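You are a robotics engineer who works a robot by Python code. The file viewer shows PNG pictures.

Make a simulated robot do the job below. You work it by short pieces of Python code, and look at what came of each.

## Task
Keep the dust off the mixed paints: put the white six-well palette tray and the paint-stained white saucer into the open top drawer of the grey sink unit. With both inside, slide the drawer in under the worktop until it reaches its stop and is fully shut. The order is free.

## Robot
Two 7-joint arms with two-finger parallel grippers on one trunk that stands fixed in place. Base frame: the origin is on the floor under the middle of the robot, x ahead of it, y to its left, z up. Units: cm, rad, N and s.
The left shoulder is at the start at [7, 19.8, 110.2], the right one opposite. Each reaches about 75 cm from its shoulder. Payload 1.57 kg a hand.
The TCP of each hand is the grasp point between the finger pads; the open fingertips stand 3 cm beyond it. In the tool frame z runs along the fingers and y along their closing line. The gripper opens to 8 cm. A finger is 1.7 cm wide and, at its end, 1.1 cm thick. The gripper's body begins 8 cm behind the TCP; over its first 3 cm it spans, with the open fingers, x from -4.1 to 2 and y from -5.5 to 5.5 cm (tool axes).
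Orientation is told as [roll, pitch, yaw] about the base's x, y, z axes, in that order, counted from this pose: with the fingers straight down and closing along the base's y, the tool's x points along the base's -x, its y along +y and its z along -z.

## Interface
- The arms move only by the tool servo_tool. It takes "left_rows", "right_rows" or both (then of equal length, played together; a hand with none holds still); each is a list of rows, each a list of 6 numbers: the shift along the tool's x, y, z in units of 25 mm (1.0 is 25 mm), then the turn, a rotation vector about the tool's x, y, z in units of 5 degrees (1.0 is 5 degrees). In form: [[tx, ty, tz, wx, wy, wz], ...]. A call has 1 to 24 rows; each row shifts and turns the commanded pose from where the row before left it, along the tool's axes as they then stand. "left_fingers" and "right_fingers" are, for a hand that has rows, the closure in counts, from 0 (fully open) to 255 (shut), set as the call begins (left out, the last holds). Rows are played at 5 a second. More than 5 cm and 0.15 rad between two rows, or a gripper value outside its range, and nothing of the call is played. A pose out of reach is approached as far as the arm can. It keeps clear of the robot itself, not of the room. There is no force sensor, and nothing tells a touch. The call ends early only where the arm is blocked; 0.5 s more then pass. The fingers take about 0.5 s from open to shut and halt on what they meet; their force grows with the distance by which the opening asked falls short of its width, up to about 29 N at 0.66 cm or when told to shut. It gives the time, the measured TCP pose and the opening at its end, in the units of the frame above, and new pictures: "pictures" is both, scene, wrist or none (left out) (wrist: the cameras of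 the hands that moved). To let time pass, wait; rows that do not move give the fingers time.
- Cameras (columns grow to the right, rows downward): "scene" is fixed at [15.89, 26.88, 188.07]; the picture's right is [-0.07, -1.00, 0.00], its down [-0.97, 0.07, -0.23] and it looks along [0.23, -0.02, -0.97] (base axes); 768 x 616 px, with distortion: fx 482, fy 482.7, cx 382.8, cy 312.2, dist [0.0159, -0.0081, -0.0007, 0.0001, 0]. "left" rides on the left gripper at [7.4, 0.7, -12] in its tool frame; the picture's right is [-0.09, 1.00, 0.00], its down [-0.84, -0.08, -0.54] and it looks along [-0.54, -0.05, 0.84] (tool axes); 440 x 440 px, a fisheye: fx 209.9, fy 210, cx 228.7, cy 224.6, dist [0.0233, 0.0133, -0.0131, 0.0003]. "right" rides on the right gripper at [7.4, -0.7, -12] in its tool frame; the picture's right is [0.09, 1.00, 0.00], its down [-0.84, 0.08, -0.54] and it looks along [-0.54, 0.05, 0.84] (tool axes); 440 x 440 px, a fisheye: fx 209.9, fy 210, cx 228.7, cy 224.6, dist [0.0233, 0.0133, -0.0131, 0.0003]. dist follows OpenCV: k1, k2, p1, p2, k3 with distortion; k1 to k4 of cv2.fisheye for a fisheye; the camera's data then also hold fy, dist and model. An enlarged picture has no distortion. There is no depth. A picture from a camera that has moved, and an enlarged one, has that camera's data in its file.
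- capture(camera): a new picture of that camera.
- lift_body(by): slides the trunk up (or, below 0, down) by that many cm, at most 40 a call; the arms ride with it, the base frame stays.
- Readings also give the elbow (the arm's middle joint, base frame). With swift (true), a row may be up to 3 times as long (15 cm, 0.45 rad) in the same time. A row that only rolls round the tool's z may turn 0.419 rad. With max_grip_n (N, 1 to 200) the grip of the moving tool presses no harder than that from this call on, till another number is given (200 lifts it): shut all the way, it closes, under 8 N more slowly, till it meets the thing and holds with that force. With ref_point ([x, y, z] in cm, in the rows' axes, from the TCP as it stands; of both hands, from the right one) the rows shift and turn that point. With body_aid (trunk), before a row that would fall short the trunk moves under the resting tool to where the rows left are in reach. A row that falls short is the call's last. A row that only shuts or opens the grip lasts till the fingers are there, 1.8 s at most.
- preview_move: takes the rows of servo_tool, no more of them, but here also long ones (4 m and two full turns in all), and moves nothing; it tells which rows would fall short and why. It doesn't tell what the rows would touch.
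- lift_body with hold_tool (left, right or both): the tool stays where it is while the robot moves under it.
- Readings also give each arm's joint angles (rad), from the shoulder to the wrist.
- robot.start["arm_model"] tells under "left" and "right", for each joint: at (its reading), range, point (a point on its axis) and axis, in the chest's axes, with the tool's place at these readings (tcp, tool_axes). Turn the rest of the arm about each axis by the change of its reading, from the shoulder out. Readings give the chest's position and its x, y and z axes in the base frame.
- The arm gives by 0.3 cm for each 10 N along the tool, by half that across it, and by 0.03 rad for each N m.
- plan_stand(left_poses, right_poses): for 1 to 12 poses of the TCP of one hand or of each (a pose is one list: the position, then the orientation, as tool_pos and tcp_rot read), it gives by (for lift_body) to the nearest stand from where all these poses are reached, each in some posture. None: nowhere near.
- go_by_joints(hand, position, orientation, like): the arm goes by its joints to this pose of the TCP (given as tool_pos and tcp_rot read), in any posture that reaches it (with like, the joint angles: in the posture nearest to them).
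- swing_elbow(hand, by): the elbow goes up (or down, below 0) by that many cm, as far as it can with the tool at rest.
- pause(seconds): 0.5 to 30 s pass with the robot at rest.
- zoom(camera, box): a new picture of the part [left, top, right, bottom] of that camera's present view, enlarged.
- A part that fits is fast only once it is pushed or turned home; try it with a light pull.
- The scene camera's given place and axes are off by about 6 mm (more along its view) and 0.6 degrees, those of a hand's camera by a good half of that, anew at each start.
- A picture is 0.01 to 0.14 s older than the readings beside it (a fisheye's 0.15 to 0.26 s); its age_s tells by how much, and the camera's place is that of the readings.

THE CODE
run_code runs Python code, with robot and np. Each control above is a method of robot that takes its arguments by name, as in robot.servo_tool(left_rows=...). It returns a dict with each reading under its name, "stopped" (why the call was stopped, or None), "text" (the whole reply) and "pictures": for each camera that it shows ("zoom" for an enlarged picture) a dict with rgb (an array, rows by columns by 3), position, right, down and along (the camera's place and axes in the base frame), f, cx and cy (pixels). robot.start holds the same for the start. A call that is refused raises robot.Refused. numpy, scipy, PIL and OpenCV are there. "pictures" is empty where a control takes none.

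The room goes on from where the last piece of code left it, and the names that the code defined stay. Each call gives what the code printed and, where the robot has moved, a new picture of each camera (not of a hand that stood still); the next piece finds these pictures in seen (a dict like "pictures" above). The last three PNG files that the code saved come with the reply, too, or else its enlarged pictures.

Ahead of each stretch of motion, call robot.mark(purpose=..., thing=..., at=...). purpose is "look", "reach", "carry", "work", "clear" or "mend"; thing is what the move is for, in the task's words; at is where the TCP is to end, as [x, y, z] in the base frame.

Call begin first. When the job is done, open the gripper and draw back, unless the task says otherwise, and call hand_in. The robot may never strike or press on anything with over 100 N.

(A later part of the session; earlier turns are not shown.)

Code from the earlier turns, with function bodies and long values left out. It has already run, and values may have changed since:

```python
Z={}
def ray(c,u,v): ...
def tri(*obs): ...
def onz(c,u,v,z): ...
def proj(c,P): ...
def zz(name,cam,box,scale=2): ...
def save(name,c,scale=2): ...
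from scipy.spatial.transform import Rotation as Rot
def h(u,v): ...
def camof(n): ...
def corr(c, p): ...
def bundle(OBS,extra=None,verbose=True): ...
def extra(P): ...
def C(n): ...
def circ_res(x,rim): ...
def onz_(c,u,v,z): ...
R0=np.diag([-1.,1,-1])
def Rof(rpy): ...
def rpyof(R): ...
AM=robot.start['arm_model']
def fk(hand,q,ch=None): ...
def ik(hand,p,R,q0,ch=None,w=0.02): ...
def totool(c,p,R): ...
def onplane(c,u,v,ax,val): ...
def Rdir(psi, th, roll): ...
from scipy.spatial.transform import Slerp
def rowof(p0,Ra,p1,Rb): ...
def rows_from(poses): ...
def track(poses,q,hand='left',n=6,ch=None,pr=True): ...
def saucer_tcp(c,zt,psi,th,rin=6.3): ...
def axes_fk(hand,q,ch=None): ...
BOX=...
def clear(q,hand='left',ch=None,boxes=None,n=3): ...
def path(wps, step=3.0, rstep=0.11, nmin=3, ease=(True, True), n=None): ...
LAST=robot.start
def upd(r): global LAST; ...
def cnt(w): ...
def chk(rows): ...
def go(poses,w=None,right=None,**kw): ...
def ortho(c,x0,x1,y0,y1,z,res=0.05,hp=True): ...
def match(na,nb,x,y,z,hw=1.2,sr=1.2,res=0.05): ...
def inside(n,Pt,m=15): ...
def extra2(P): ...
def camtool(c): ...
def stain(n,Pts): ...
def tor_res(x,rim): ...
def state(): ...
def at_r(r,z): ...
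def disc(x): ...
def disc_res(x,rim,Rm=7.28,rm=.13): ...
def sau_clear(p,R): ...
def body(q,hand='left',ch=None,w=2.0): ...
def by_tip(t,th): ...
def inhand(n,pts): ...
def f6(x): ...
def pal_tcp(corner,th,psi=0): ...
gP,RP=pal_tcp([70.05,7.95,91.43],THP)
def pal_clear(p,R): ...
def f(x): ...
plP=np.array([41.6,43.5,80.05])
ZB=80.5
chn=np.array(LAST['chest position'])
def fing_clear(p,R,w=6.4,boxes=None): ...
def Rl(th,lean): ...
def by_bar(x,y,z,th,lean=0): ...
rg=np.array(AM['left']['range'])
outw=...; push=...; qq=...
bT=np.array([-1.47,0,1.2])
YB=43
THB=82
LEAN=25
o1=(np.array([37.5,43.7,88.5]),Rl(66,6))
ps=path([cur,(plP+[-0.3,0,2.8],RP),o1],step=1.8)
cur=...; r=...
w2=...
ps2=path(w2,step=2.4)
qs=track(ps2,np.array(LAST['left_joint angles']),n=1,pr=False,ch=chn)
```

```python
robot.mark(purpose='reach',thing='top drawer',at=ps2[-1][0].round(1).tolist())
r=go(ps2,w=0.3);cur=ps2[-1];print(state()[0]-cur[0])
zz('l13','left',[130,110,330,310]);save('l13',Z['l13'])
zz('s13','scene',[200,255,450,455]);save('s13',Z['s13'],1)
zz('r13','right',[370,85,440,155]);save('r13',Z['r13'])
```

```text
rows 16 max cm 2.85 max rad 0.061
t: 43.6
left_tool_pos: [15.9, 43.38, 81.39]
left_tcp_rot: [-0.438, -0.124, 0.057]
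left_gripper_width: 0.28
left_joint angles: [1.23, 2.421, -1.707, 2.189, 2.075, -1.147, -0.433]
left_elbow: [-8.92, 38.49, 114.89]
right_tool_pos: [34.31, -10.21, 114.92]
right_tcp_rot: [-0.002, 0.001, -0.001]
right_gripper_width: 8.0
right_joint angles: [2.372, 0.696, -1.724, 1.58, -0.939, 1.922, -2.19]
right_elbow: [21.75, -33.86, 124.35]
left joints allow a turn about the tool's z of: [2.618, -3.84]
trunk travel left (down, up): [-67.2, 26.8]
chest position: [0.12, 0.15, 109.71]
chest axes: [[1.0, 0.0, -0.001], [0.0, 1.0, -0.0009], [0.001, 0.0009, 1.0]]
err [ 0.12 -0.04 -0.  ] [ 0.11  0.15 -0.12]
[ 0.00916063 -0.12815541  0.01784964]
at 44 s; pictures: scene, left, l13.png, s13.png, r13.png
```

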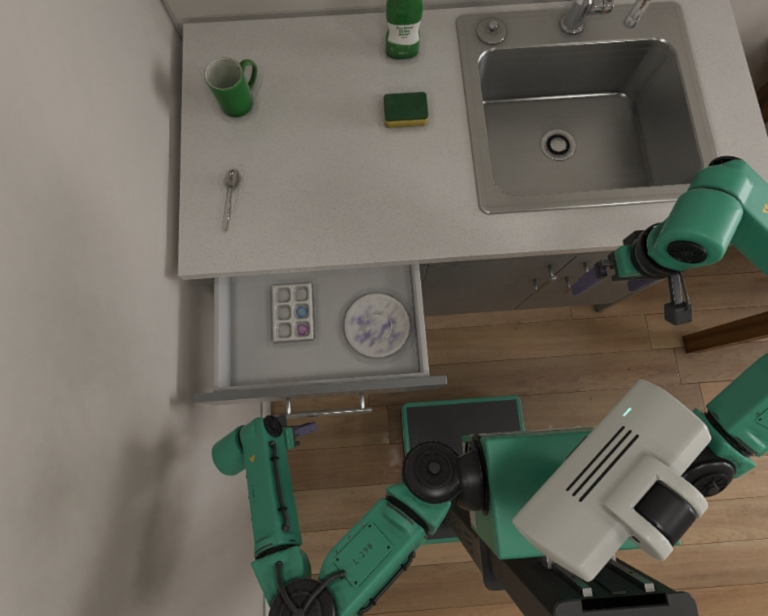

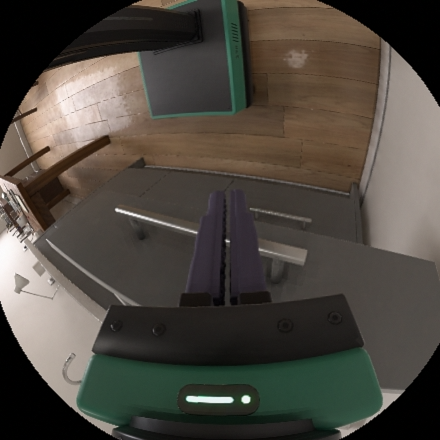

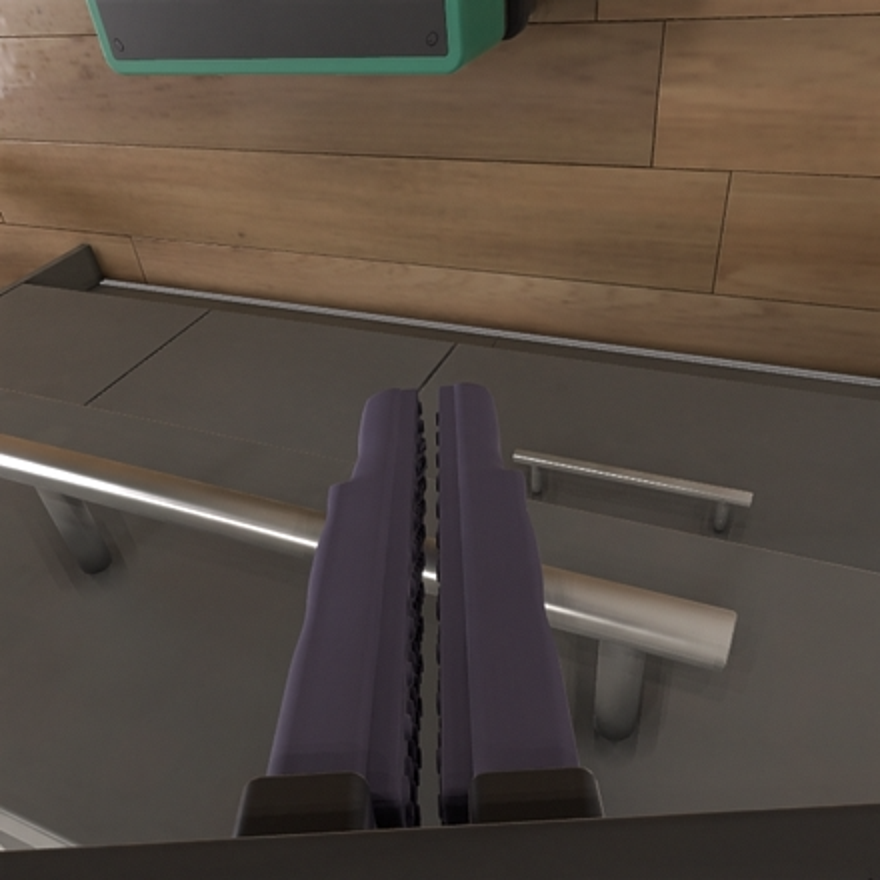

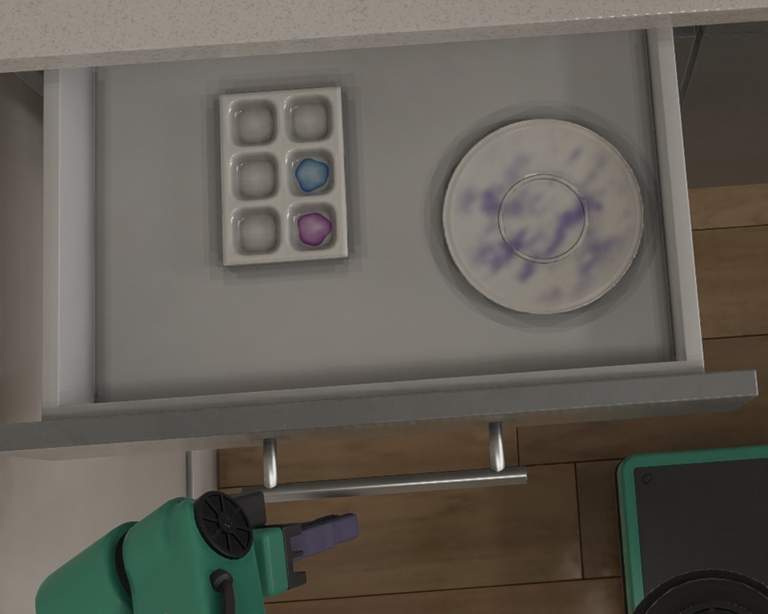

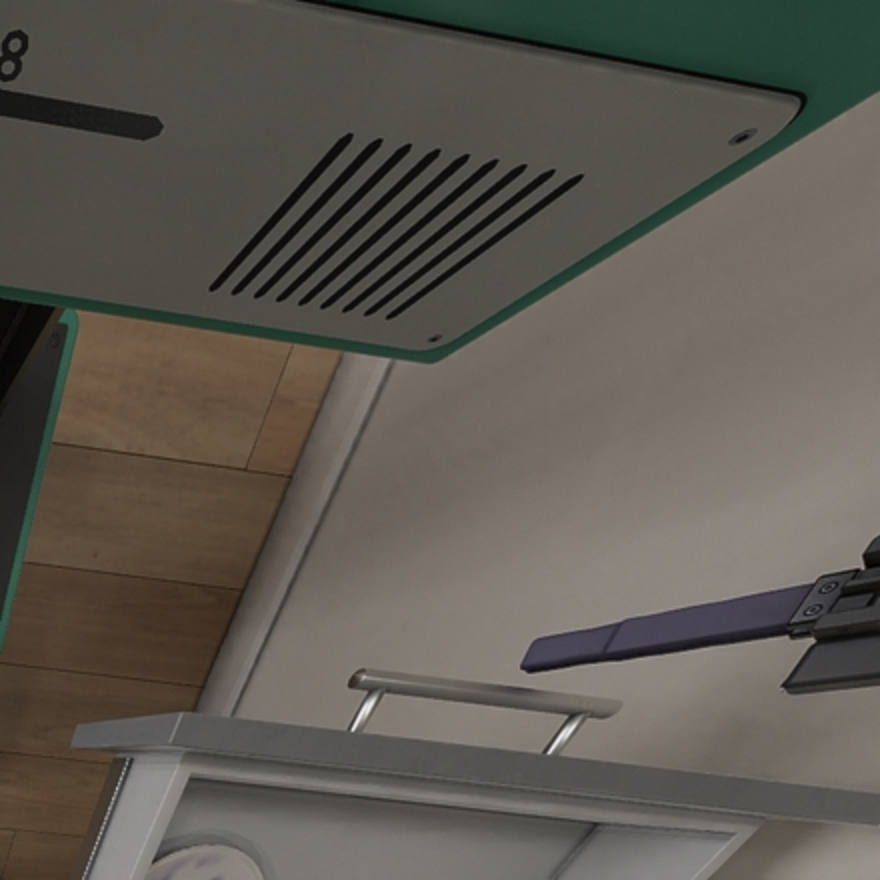

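```python
c=C('l13')
print('bar left end',onplane(c,*h(730,639),1,49.05),tri((c,*h(730,639)),(C('l_b'),*h(146,307))))
print('post bases',tri((c,*h(95,562)),(C('s13'),496,423)),tri((c,*h(617,728)),(C('s13'),270,439)))
print('bar',[onplane(c,*h(*uv),0,18.62).tolist() for uv in [(0,457),(300,527),(600,603)]])
print('lower handle right end',tri((c,*h(513,457)),(C('r11_c'),*h(544,381))),onplane(c,*h(513,457),1,28.95),onplane(c,*h(752,499),1,49.05))
print('door post base',tri((C('r12'),*h(421,527)),(C('s11'),479,245)),'door handle top',tri((C('r12'),*h(414,462)),(C('s11'),494,283)))
push=path([cur,by_bar(19.3,YB,ZB,THB-1,LEAN),by_bar(47.0,YB,ZB,57,LEAN)],step=1.6)
print(len(push));chk(rows_from(push))
qq=track(push,np.array(LAST['left_joint angles']),n=1,pr=False,ch=chn)
for (p,R),q in list(zip(push[1:],qq)):
    b=p+R@bT;dx=max(0,b[0]-18.62)
    bx={'top':BOX['top'],'wall':BOX['wall'],'front':(np.array(BOX['front'][0])+[dx,0,0],np.array(BOX['front'][1])+[dx,0,0])}
    print(b.round(2),q.round(2),clear(q,n=1,ch=chn,boxes=bx))
print(robot.preview_move(left_rows=rows_from(push))['text'])
```

```text
bar left end [27.66 49.05 72.48] (array([18.63, 48.94, 80.51]), [0.12, 0.12])
post bases (array([22.37, 30.91, 80.43]), [0.01, 0.01]) (array([22.39, 46.95, 80.6 ]), [0.01, 0.01])
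bar [[18.62, 29.37, 80.55], [18.62, 39.17, 80.37], [18.62, 46.32, 80.4]]
lower handle right end (array([48.71, 28.96, 39.09]), [0.0, 0.0]) [48.72 28.95 39.08] [46.14 49.05 41.92]
door post base (array([ 52.36, -19.53,  67.18]), [0.04, 0.04]) door handle top (array([ 48.59, -19.54,  69.03]), [0.07, 0.07])
22
rows 21 max cm 1.54 max rad 0.03
[17.94 43.   80.5 ] [ 1.24  2.4  -1.71  2.17  2.08 -1.14 -0.42] [(('body', 'front'), 3.2)]
[19.1 43.  80.5] [ 1.24  2.37 -1.7   2.16  2.08 -1.13 -0.4 ] [(('body', 'front'), 2.6)]
[20.66 43.   80.5 ] [ 1.25  2.33 -1.7   2.15  2.07 -1.11 -0.37] [(('body', 'front'), 2.8)]
[22.21 43.   80.5 ] [ 1.26  2.29 -1.69  2.14  2.07 -1.09 -0.35] [(('body', 'front'), 2.9)]
[23.76 43.   80.5 ] [ 1.27  2.25 -1.69  2.12  2.07 -1.07 -0.32] [(('body', 'front'), 3.1)]
[25.31 43.   80.5 ] [ 1.28  2.21 -1.68  2.11  2.07 -1.05 -0.29] [(('body', 'front'), 3.3)]
[26.87 43.   80.5 ] [ 1.29  2.17 -1.68  2.09  2.07 -1.03 -0.27] [(('body', 'front'), 3.5)]
[28.42 43.   80.5 ] [ 1.3   2.14 -1.68  2.07  2.06 -1.01 -0.25] [(('body', 'front'), 3.7)]
[29.97 43.   80.5 ] [ 1.31  2.1  -1.68  2.05  2.06 -0.99 -0.23] [(('body', 'front'), 3.9)]
[31.52 43.   80.5 ] [ 1.31  2.06 -1.68  2.02  2.06 -0.96 -0.21] [(('body', 'front'), 4.1)]
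[33.07 43.   80.5 ] [ 1.32  2.02 -1.68  2.    2.06 -0.94 -0.2 ] [(('body', 'front'), 4.3)]
[34.62 43.   80.5 ] [ 1.33  1.98 -1.68  1.98  2.05 -0.91 -0.18] [(('body', 'front'), 4.5)]
[36.17 43.   80.5 ] [ 1.33  1.94 -1.68  1.95  2.05 -0.88 -0.17] [(('body', 'front'), 4.7)]
[37.72 43.   80.5 ] [ 1.34  1.9  -1.69  1.92  2.05 -0.85 -0.16] [(('body', 'front'), 5.0)]
[39.27 43.   80.5 ] [ 1.35  1.86 -1.69  1.89  2.05 -0.82 -0.15] [(('body', 'front'), 5.2)]
[40.82 43.   80.5 ] [ 1.35  1.82 -1.69  1.86  2.05 -0.79 -0.14] [(('body', 'front'), 5.5)]
[42.37 43.   80.5 ] [ 1.35  1.78 -1.7   1.83  2.05 -0.76 -0.13] [(('body', 'front'), 5.7)]
[43.91 43.   80.5 ] [ 1.36  1.74 -1.7   1.8   2.06 -0.72 -0.13] [(('body', 'front'), 6.0)]
[45.46 43.   80.5 ] [ 1.36  1.7  -1.71  1.77  2.06 -0.68 -0.13] [(('body', 'top'), 5.4)]
[46.54 43.   80.5 ] [ 1.36  1.67 -1.71  1.74  2.07 -0.66 -0.13] [(('body', 'top'), 4.5)]
[47.  43.  80.5] [ 1.36  1.66 -1.71  1.73  2.07 -0.65 -0.13] [(('body', 'top'), 4.1)]
every row is in reach
at 44 s; pictures: scene
```

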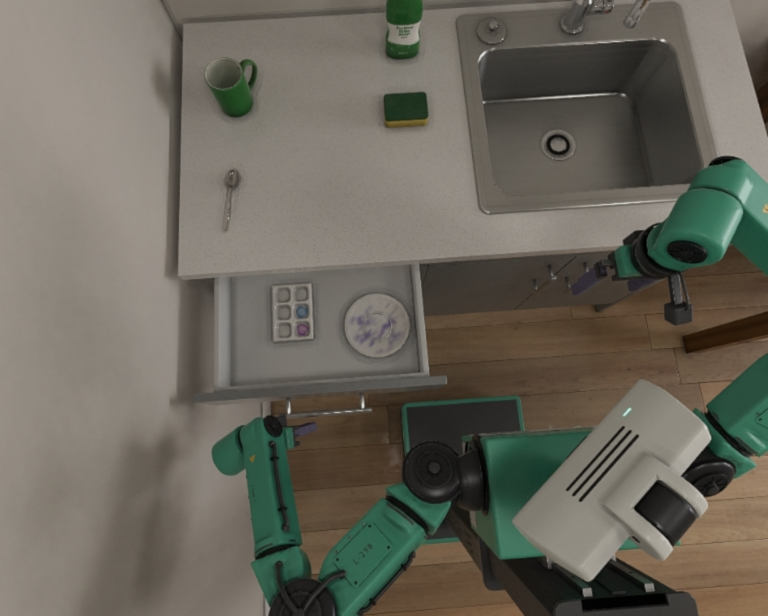

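```python
def by_bar2(x,th,lean):
    R=Rot.from_euler('y',-(90-th),degrees=True).as_matrix()@Rot.from_euler('x',-lean,degrees=True).as_matrix()@R0
    return (np.array([x,YB,ZB])-R@bT,R)
ds=np.array([.45,.55,.6,.9,1.3]+[1.65]*14+[1.35,.9,.5,.25]);xs=17.4+np.cumsum(ds)*(47.4-17.4)/ds.sum()
Rend=by_bar2(47.4,55,20)[1];sl=Slerp([17.4,47.4+1e-6],Rot.from_matrix([cur[1],Rend]))
push=[cur]+[(np.array([x,YB,ZB])-sl(x).as_matrix()@bT,sl(x).as_matrix()) for x in xs]
qq=track(push,np.array(LAST['left_joint angles']),n=1,pr=False,ch=chn)
pe=by_bar2(49.2,55,20);qe=track([push[-1],pe],qq[-1],n=1,pr=False,ch=chn)[0]
bx={'top':BOX['top'],'wall':BOX['wall']}
print(qq[-1].round(2),clear(qq[-1],ch=chn,boxes=bx),clear(qe,ch=chn,boxes=bx))
pv=robot.preview_move(left_rows=rows_from(push))['text'];print(pv)
if 'every row' in pv and clear(qe,ch=chn,boxes=bx)[0][1]>1.5:
    robot.mark(purpose='work',thing='top drawer',at=push[-1][0].round(1).tolist())
    r=go(push);cur=push[-1];print(state()[0]-cur[0])
    zz('l14','left',[100,100,360,360]);save('l14',Z['l14'])
    zz('s14','scene',[200,230,460,350]);save('s14',Z['s14'],1)
    zz('r14','right',[270,150,380,250]);save('r14',Z['r14'])
```

```text
[ 1.39  1.64 -1.74  1.71  2.04 -0.65 -0.35] [(('body', 'top'), 2.6), (('hand', 'top'), 5.8), (('wrist', 'top'), 11.4)] [(('body', 'top'), 0.9), (('hand', 'top'), 4.0), (('wrist', 'top'), 9.6)]
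every row is in reach
at 44 s; pictures: scene
```

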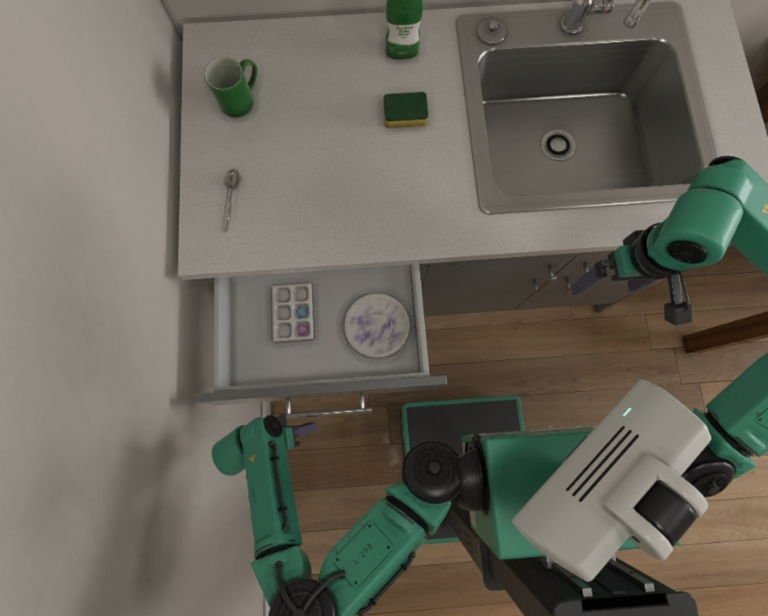

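```python
THE,LE=45,20
Rend=by_bar2(47.4,THE,LE)[1];sl=Slerp([17.4,47.4+1e-6],Rot.from_matrix([cur[1],Rend]))
push=[cur]+[(np.array([x,YB,ZB])-sl(x).as_matrix()@bT,sl(x).as_matrix()) for x in xs]
qq=track(push,np.array(LAST['left_joint angles']),n=1,pr=False,ch=chn)
pe=by_bar2(49.2,THE,LE);qe=track([push[-1],pe],qq[-1],n=1,pr=False,ch=chn)[0]
print(qq[-1].round(2),clear(qq[-1],ch=chn,boxes=bx),clear(qe,ch=chn,boxes=bx))
pv=robot.preview_move(left_rows=rows_from(push))['text'];print(pv)
if 'every row' in pv and clear(qe,ch=chn,boxes=bx)[0][1]>1.5:
    robot.mark(purpose='work',thing='top drawer',at=push[-1][0].round(1).tolist())
    r=go(push);cur=push[-1];print(state()[0]-cur[0])
    zz('l14','left',[100,100,360,360]);save('l14',Z['l14'])
    zz('s14','scene',[200,230,460,350]);save('s14',Z['s14'],1)
    zz('r14','right',[270,150,380,250]);save('r14',Z['r14'])
```

```text
[ 1.51  1.69 -1.92  1.73  2.23 -0.48 -0.62] [(('body', 'top'), 3.9), (('hand', 'top'), 7.5), (('wrist', 'top'), 13.2)] [(('body', 'top'), 2.1), (('hand', 'top'), 5.7), (('wrist', 'top'), 11.5)]
every row is in reach
rows 23 max cm 1.66 max rad 0.037
t: 48.6
left_tool_pos: [45.59, 43.46, 80.25]
left_tcp_rot: [-0.346, -0.781, -0.008]
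left_gripper_width: 0.29
left_joint angles: [1.527, 1.7, -1.932, 1.751, 2.206, -0.476, -0.606]
left_elbow: [6.23, 45.07, 109.21]
right_tool_pos: [34.32, -10.17, 114.92]
right_tcp_rot: [-0.002, 0.001, -0.001]
right_gripper_width: 8.0
right_joint angles: [2.37, 0.703, -1.724, 1.593, -0.941, 1.916, -2.187]
right_elbow: [21.65, -34.19, 124.76]
left joints allow a turn about the tool's z of: [2.443, -3.665]
trunk travel left (down, up): [-67.2, 26.8]
chest position: [0.2, 0.09, 110.0]
chest axes: [[1.0, -0.0001, -0.0019], [0.0001, 1.0, -0.0015], [0.0019, 0.0015, 1.0]]
err [ 0.03  0.05 -0.01] [ 0.13  0.25 -0.33]
[ 0.01542293 -0.0540521   0.15562475]
at 49 s; pictures: scene, left, l14.png, s14.png, r14.png
```

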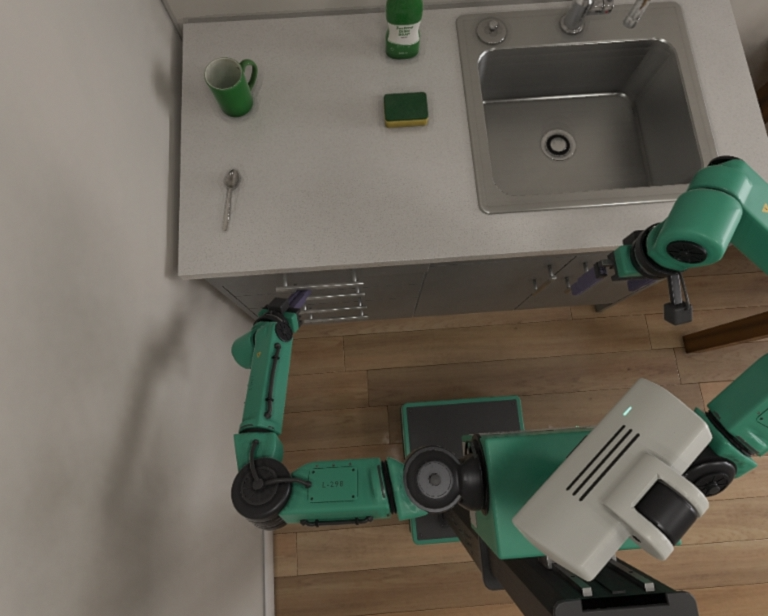

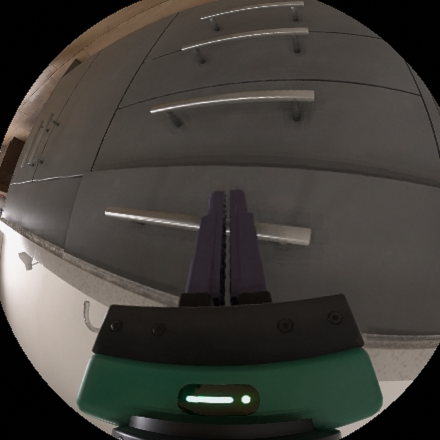

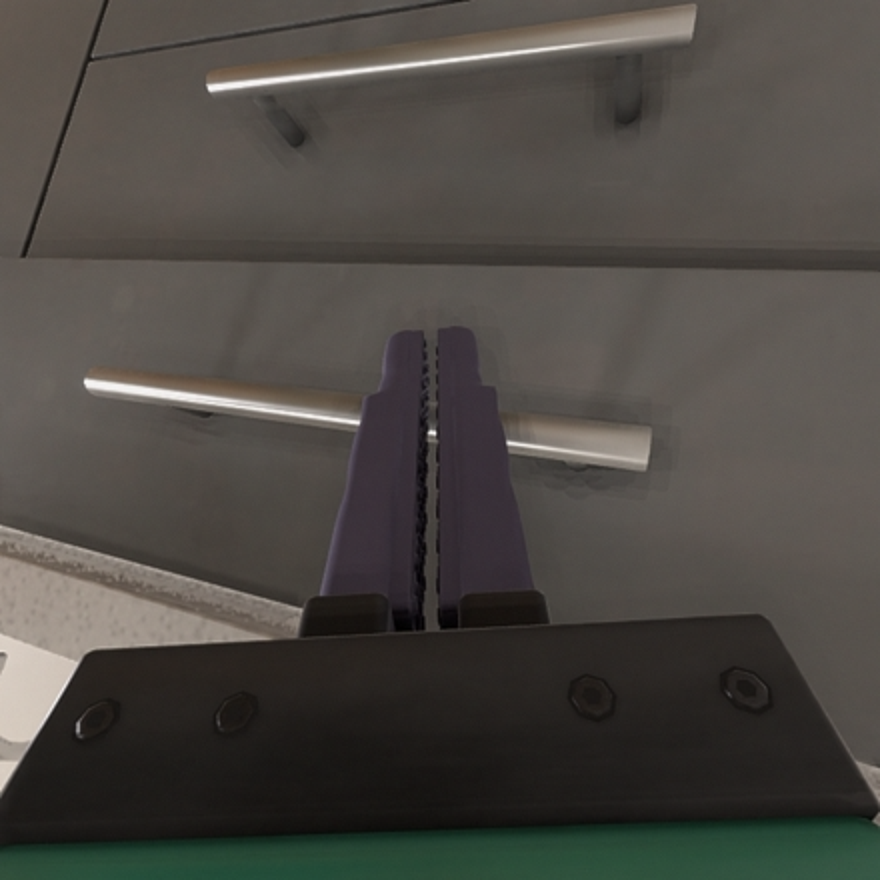

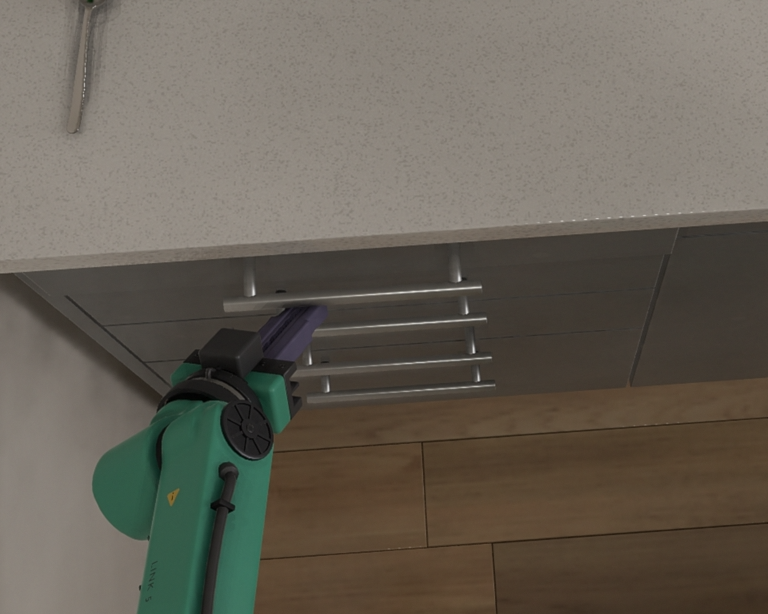

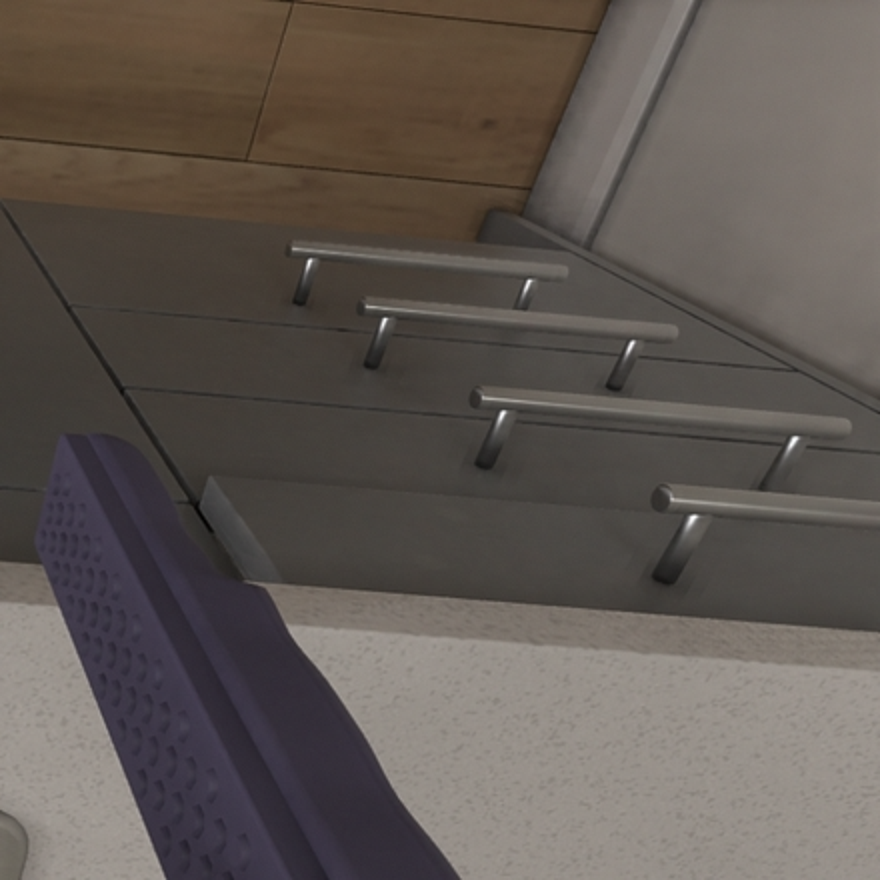

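```python
cr,cl,cs=C('r14'),C('l14'),C('s14')
t1=tri((cr,*h(661,498)),(cl,*h(86,380)),(cs,481,286));t2=tri((cr,*h(477,398)),(cl,*h(208,83)),(cs,486,319))
print('top',t1,'second',t2)
print([onplane(cr,*h(*uv),1,28.96).tolist() for uv in [(661,498),(477,398),(362,307),(290,248)]])
print('step',onplane(cr,*h(211,476),1,13.1),onplane(cr,*h(197,505),1,13.1))
print('bar in tool',cur[1].T@(np.array([t1[0][0],YB,t1[0][2]])-cur[0]))
```

```text
top (array([47.08, 28.85, 80.66]), [0.11, 0.12, 0.18]) second (array([48.5 , 28.91, 66.19]), [0.14, 0.07, 0.17])
[[47.17, 28.96, 80.37], [48.67, 28.96, 65.95], [48.66, 28.96, 51.43], [48.53, 28.96, 39.08]]
step [50.94 13.1  73.45] [52.74 13.1  72.94]
bar in tool [-1.35686291 -0.11608549  0.88105775]
at 49 s; pictures: none, as the robot has not moved
```

```python
pe=by_bar2(49.3,THE,LE)
ps=[cur]+[(cur[0]+(pe[0]-cur[0])*s,pe[1]) for s in (.2,.45,.68,.86,1.0)]
robot.mark(purpose='work',thing='top drawer',at=pe[0].round(1).tolist())
r=go(ps);cur=ps[-1];print(state()[0]-cur[0])
zz('l15','left',[100,100,360,360]);save('l15',Z['l15'])
zz('s15','scene',[330,240,460,340]);save('s15',Z['s15'],1)
zz('r15','right',[270,150,380,250]);save('r15',Z['r15'])
```

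```text
rows 5 max cm 0.48 max rad 0.0
t: 49.8
left_tool_pos: [46.94, 43.44, 80.17]
left_tcp_rot: [-0.346, -0.776, -0.005]
left_gripper_width: 0.25
left_joint angles: [1.529, 1.628, -1.932, 1.679, 2.238, -0.485, -0.613]
left_elbow: [7.96, 44.86, 109.25]
right_tool_pos: [34.23, -10.27, 114.87]
right_tcp_rot: [-0.001, -0.001, 0.001]
right_gripper_width: 8.0
right_joint angles: [2.368, 0.702, -1.726, 1.592, -0.942, 1.915, -2.187]
right_elbow: [21.89, -33.71, 124.68]
left joints allow a turn about the tool's z of: [2.443, -3.491]
trunk travel left (down, up): [-67.2, 26.8]
chest position: [-0.05, 0.2, 110.09]
chest axes: [[1.0, 0.0005, 0.0], [-0.0005, 1.0, -0.0012], [0.0, 0.0012, 1.0]]
err [-0.52  0.03 -0.09] [ 0.13  0.54 -0.16]
[-0.47047799  0.11225546  0.01272958]
at 50 s; pictures: scene, left, l15.png, s15.png, r15.png
```

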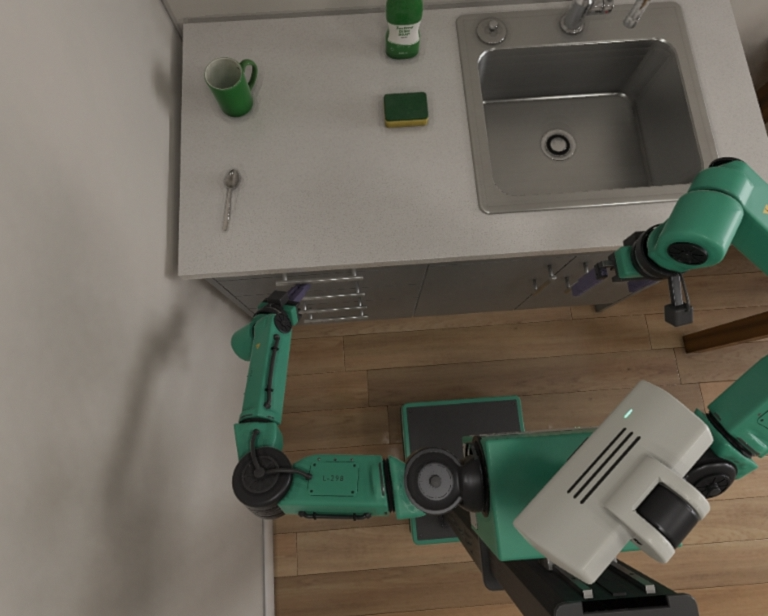

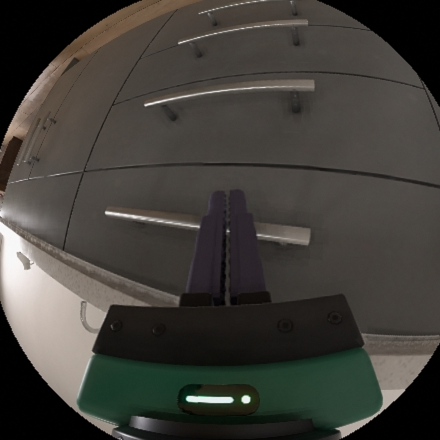

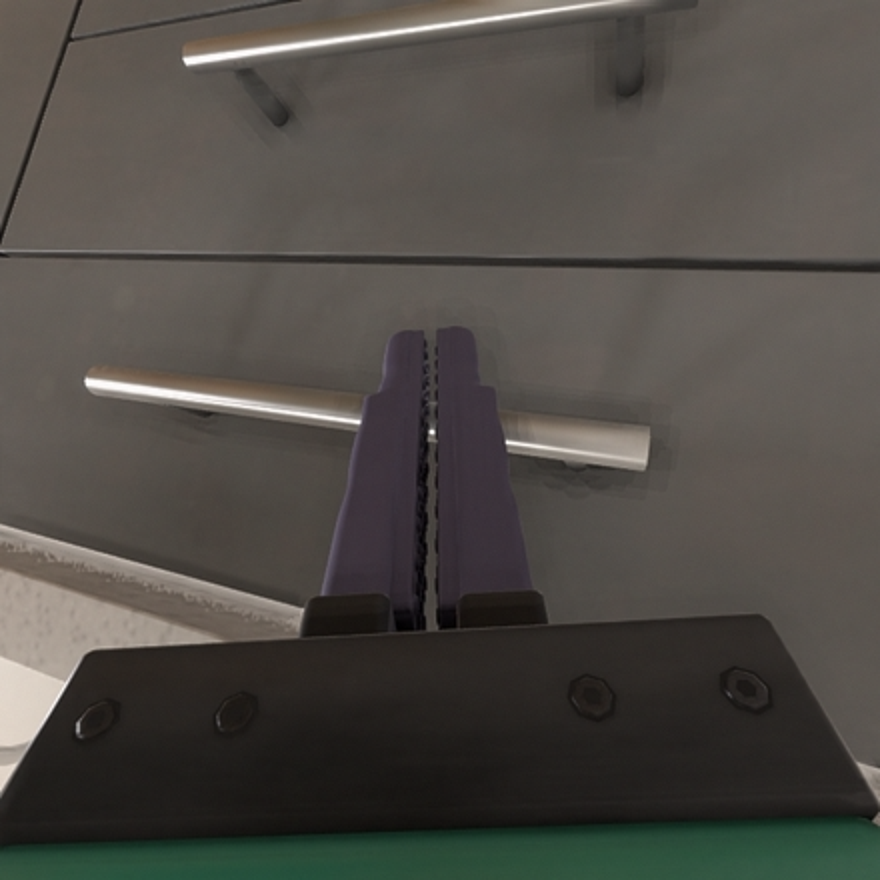

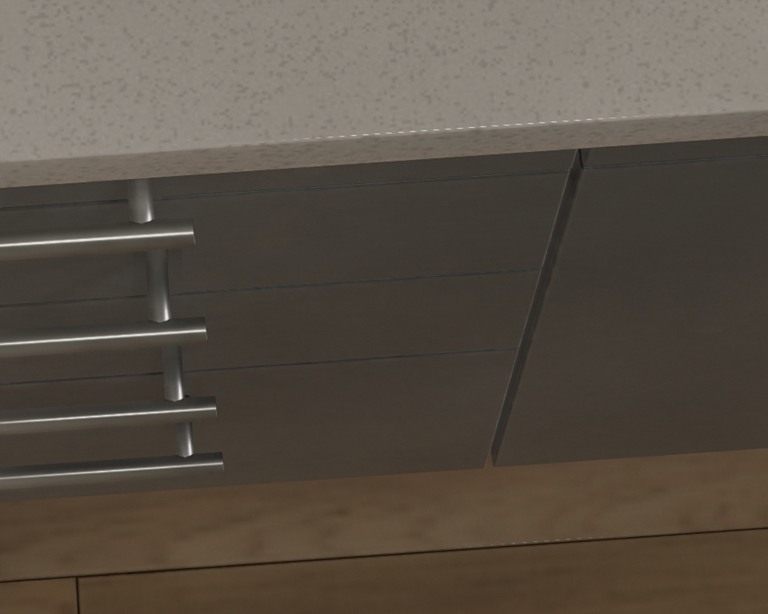

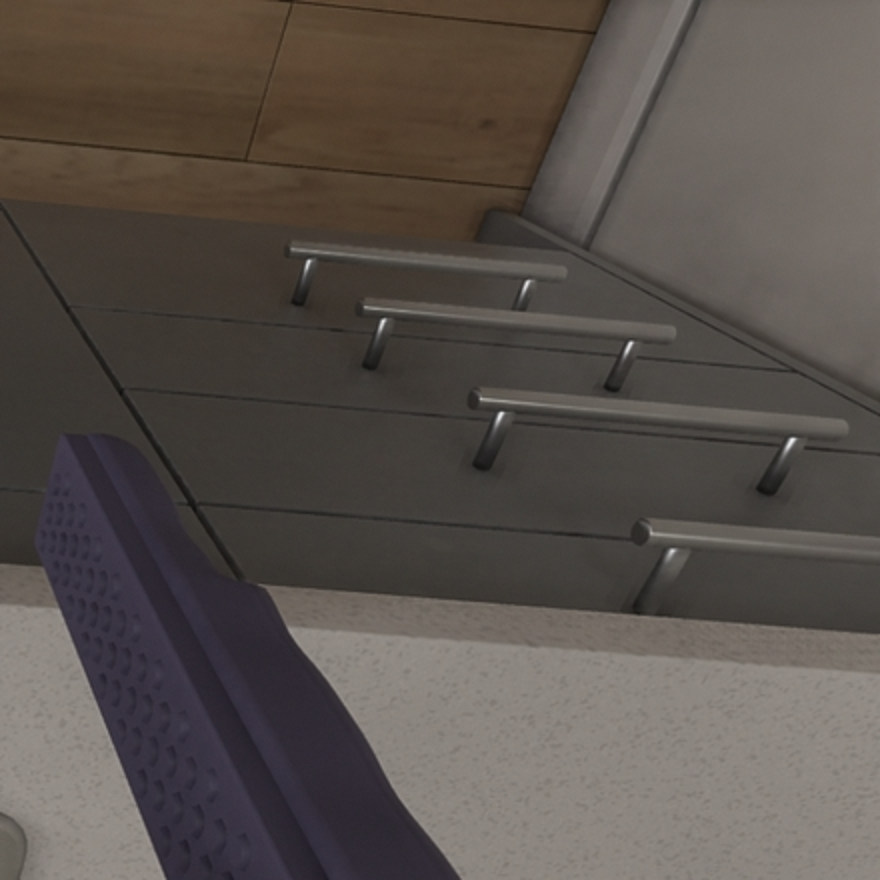

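```python
a=(cur[0]+[-3,0,0.2],cur[1]);endp=(np.array([33,43,88.]),Rl(58,15))
robot.mark(purpose='clear',thing='top drawer',at=endp[0].round(1).tolist())
r=go(path([cur,a],n=3,ease=(True,False)));cur=a
r=go(path([cur,endp],step=2.2,ease=(False,True)),w=8);cur=endp
zz('r16','right',[270,150,380,250]);save('r16',Z['r16'])
zz('s16','scene',[170,0,490,340]);save('s16',Z['s16'],1)
zz('l16','left',[40,40,400,300]);save('l16',Z['l16'])
```

```text
rows 3 max cm 1.16 max rad 0.0
t: 51.0
left_tool_pos: [44.55, 43.36, 80.58]
left_tcp_rot: [-0.347, -0.788, -0.003]
left_gripper_width: 0.3
left_joint angles: [1.52, 1.756, -1.911, 1.801, 2.182, -0.487, -0.593]
left_elbow: [4.81, 44.78, 109.12]
right_tool_pos: [34.54, -10.24, 114.74]
right_tcp_rot: [-0.001, 0.001, 0.001]
right_gripper_width: 8.0
right_joint angles: [2.374, 0.696, -1.723, 1.58, -0.937, 1.925, -2.19]
right_elbow: [21.67, -33.87, 124.53]
left joints allow a turn about the tool's z of: [2.443, -3.665]
trunk travel left (down, up): [-67.2, 26.8]
chest position: [0.26, 0.18, 109.61]
chest axes: [[1.0, -0.0001, -0.0021], [0.0001, 1.0, -0.001], [0.0021, 0.001, 1.0]]
err [ 0.09 -0.05  0.12] [ 0.08 -0.15 -0.09]
rows 8 max cm 1.96 max rad 0.045
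t: 53.1
left_tool_pos: [32.99, 43.03, 88.18]
left_tcp_rot: [-0.302, -0.544, 0.158]
left_gripper_width: 8.01
left_joint angles: [1.347, 2.264, -1.543, 2.32, 1.843, -0.796, -0.003]
left_elbow: [-6.74, 40.99, 112.33]
right_tool_pos: [34.49, -10.26, 114.76]
right_tcp_rot: [-0.001, 0.001, 0.001]
right_gripper_width: 8.0
right_joint angles: [2.377, 0.691, -1.721, 1.567, -0.935, 1.932, -2.194]
right_elbow: [21.92, -33.71, 124.15]
left joints allow a turn about the tool's z of: [2.967, -3.665]
trunk travel left (down, up): [-67.2, 26.8]
chest position: [0.19, 0.03, 109.53]
chest axes: [[1.0, 0.0, -0.0012], [0.0, 1.0, -0.0008], [0.0012, 0.0008, 1.0]]
err [-0.01  0.03  0.18] [ 0.26 -0.34 -0.02]
at 53 s; pictures: scene, left, r16.png, s16.png, l16.png
```

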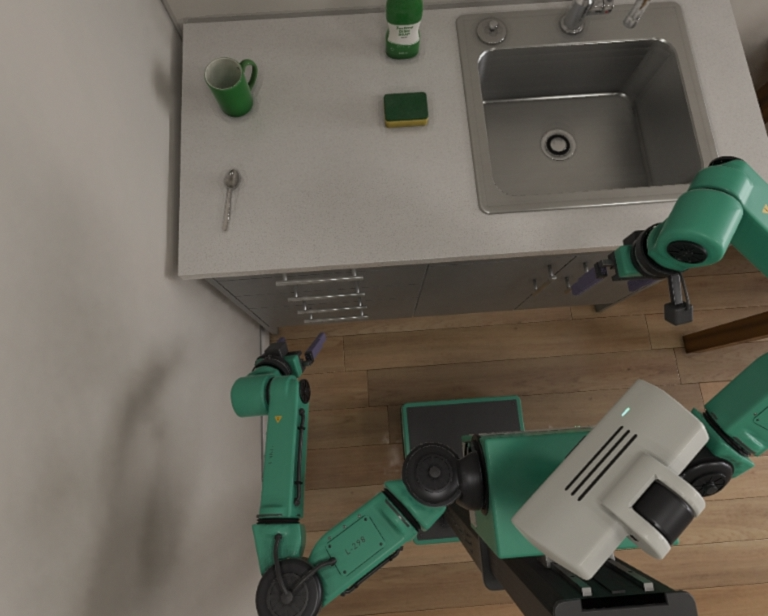

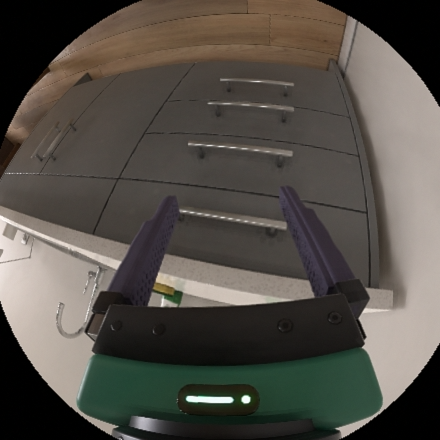

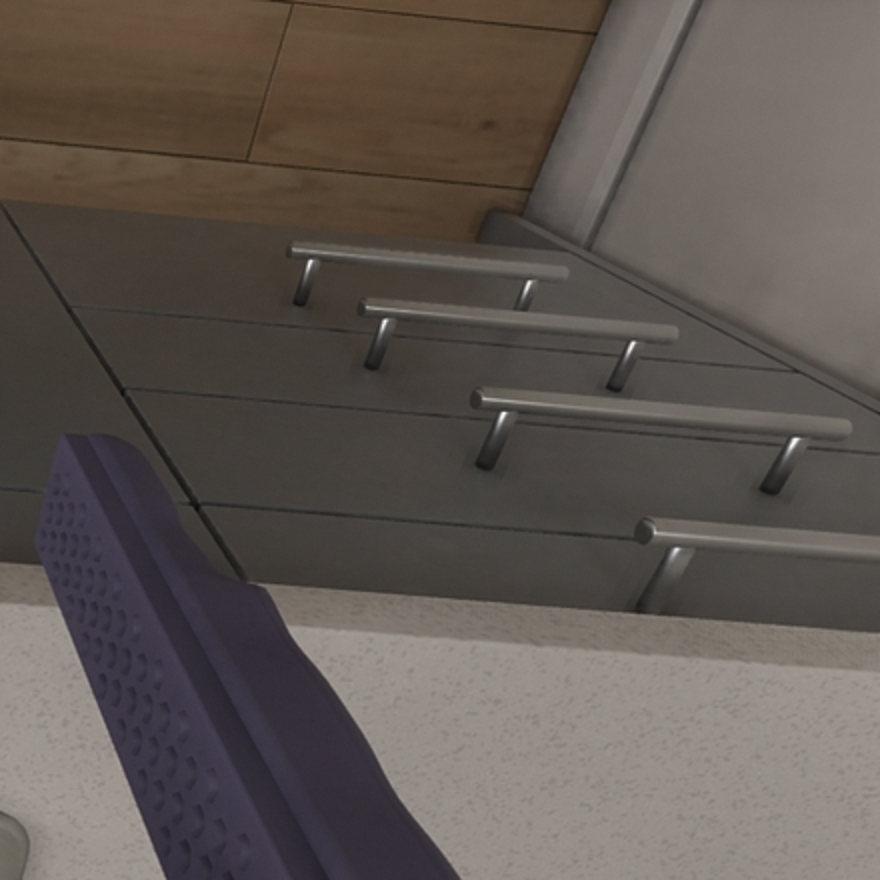

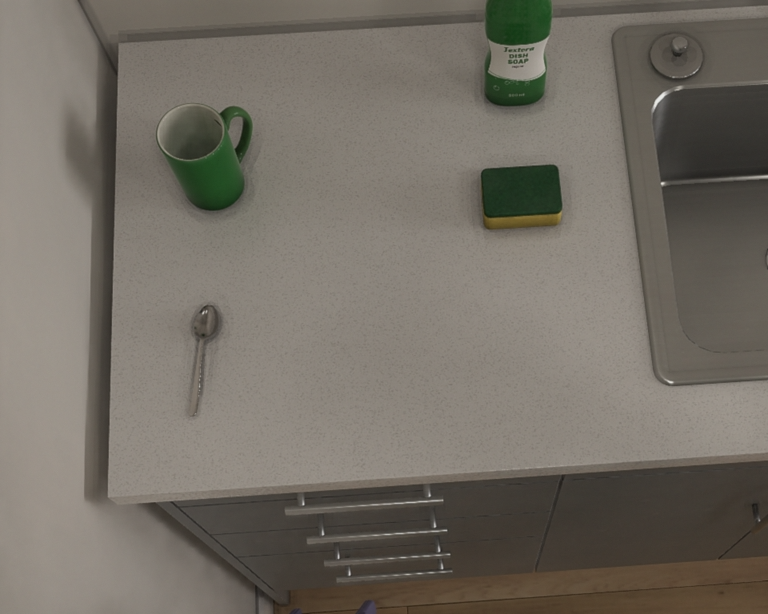

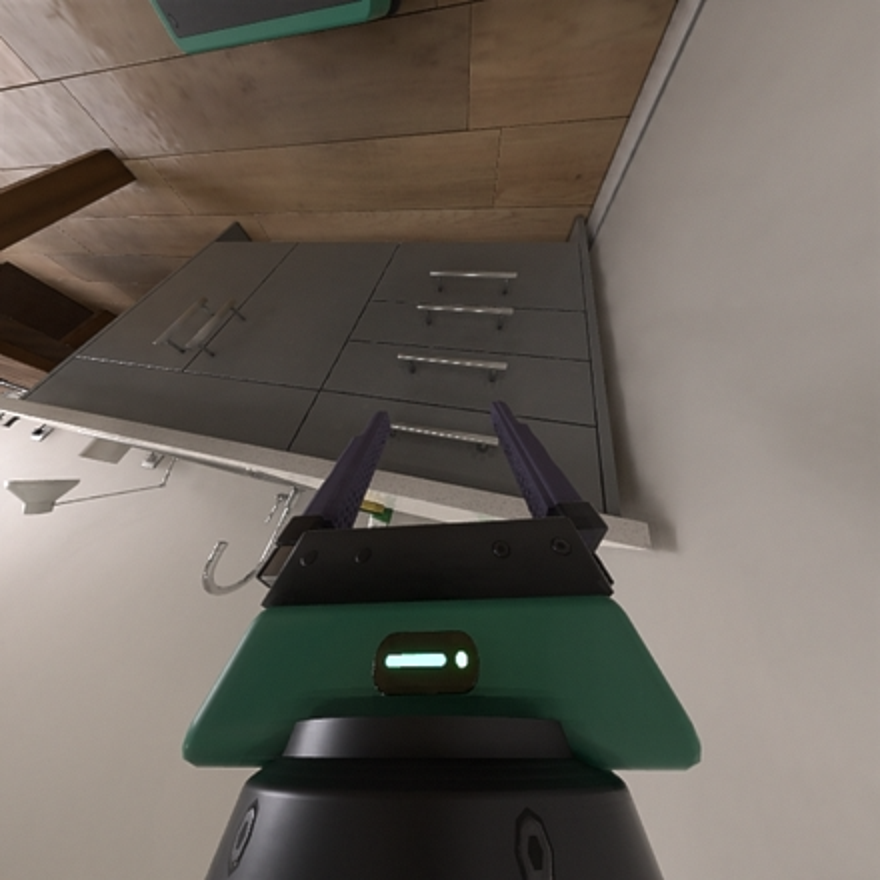

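```python
cr=C('r16')
print([onplane(cr,*h(*uv),1,28.96).tolist() for uv in [(644,531),(477,399),(362,308),(290,249)]])
zz('s17','scene',[330,240,460,340])
d=np.abs(Z['s17']['rgb'].astype(float).mean(2)[215:260,40:200]-Z['s15']['rgb'].astype(float).mean(2)[215:260,40:200]).mean()
a=Z['s17']['rgb'].astype(float).mean(2)[205:275,20:100].mean(1);b=Z['s15']['rgb'].astype(float).mean(2)[205:275,20:100].mean(1)
print('handle row now / when pressed',a.argmax(),b.argmax(),round(d,1))
```

```text
[[48.67, 28.96, 80.57], [48.66, 28.96, 66.22], [48.64, 28.96, 51.78], [48.52, 28.96, 39.51]]
handle row now / when pressed 36 36 0.9
at 53 s; pictures: 157_zoom.png
```

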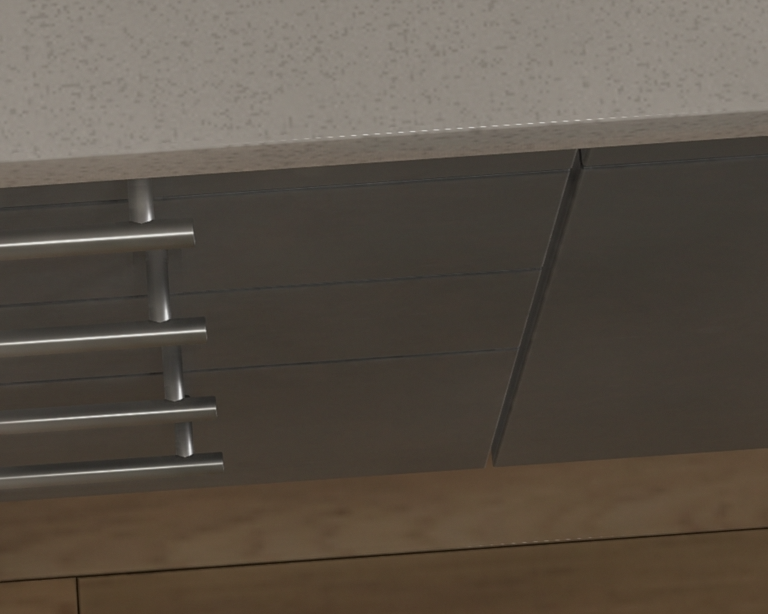

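Request:
hand_in()

```text
Handed in.
```

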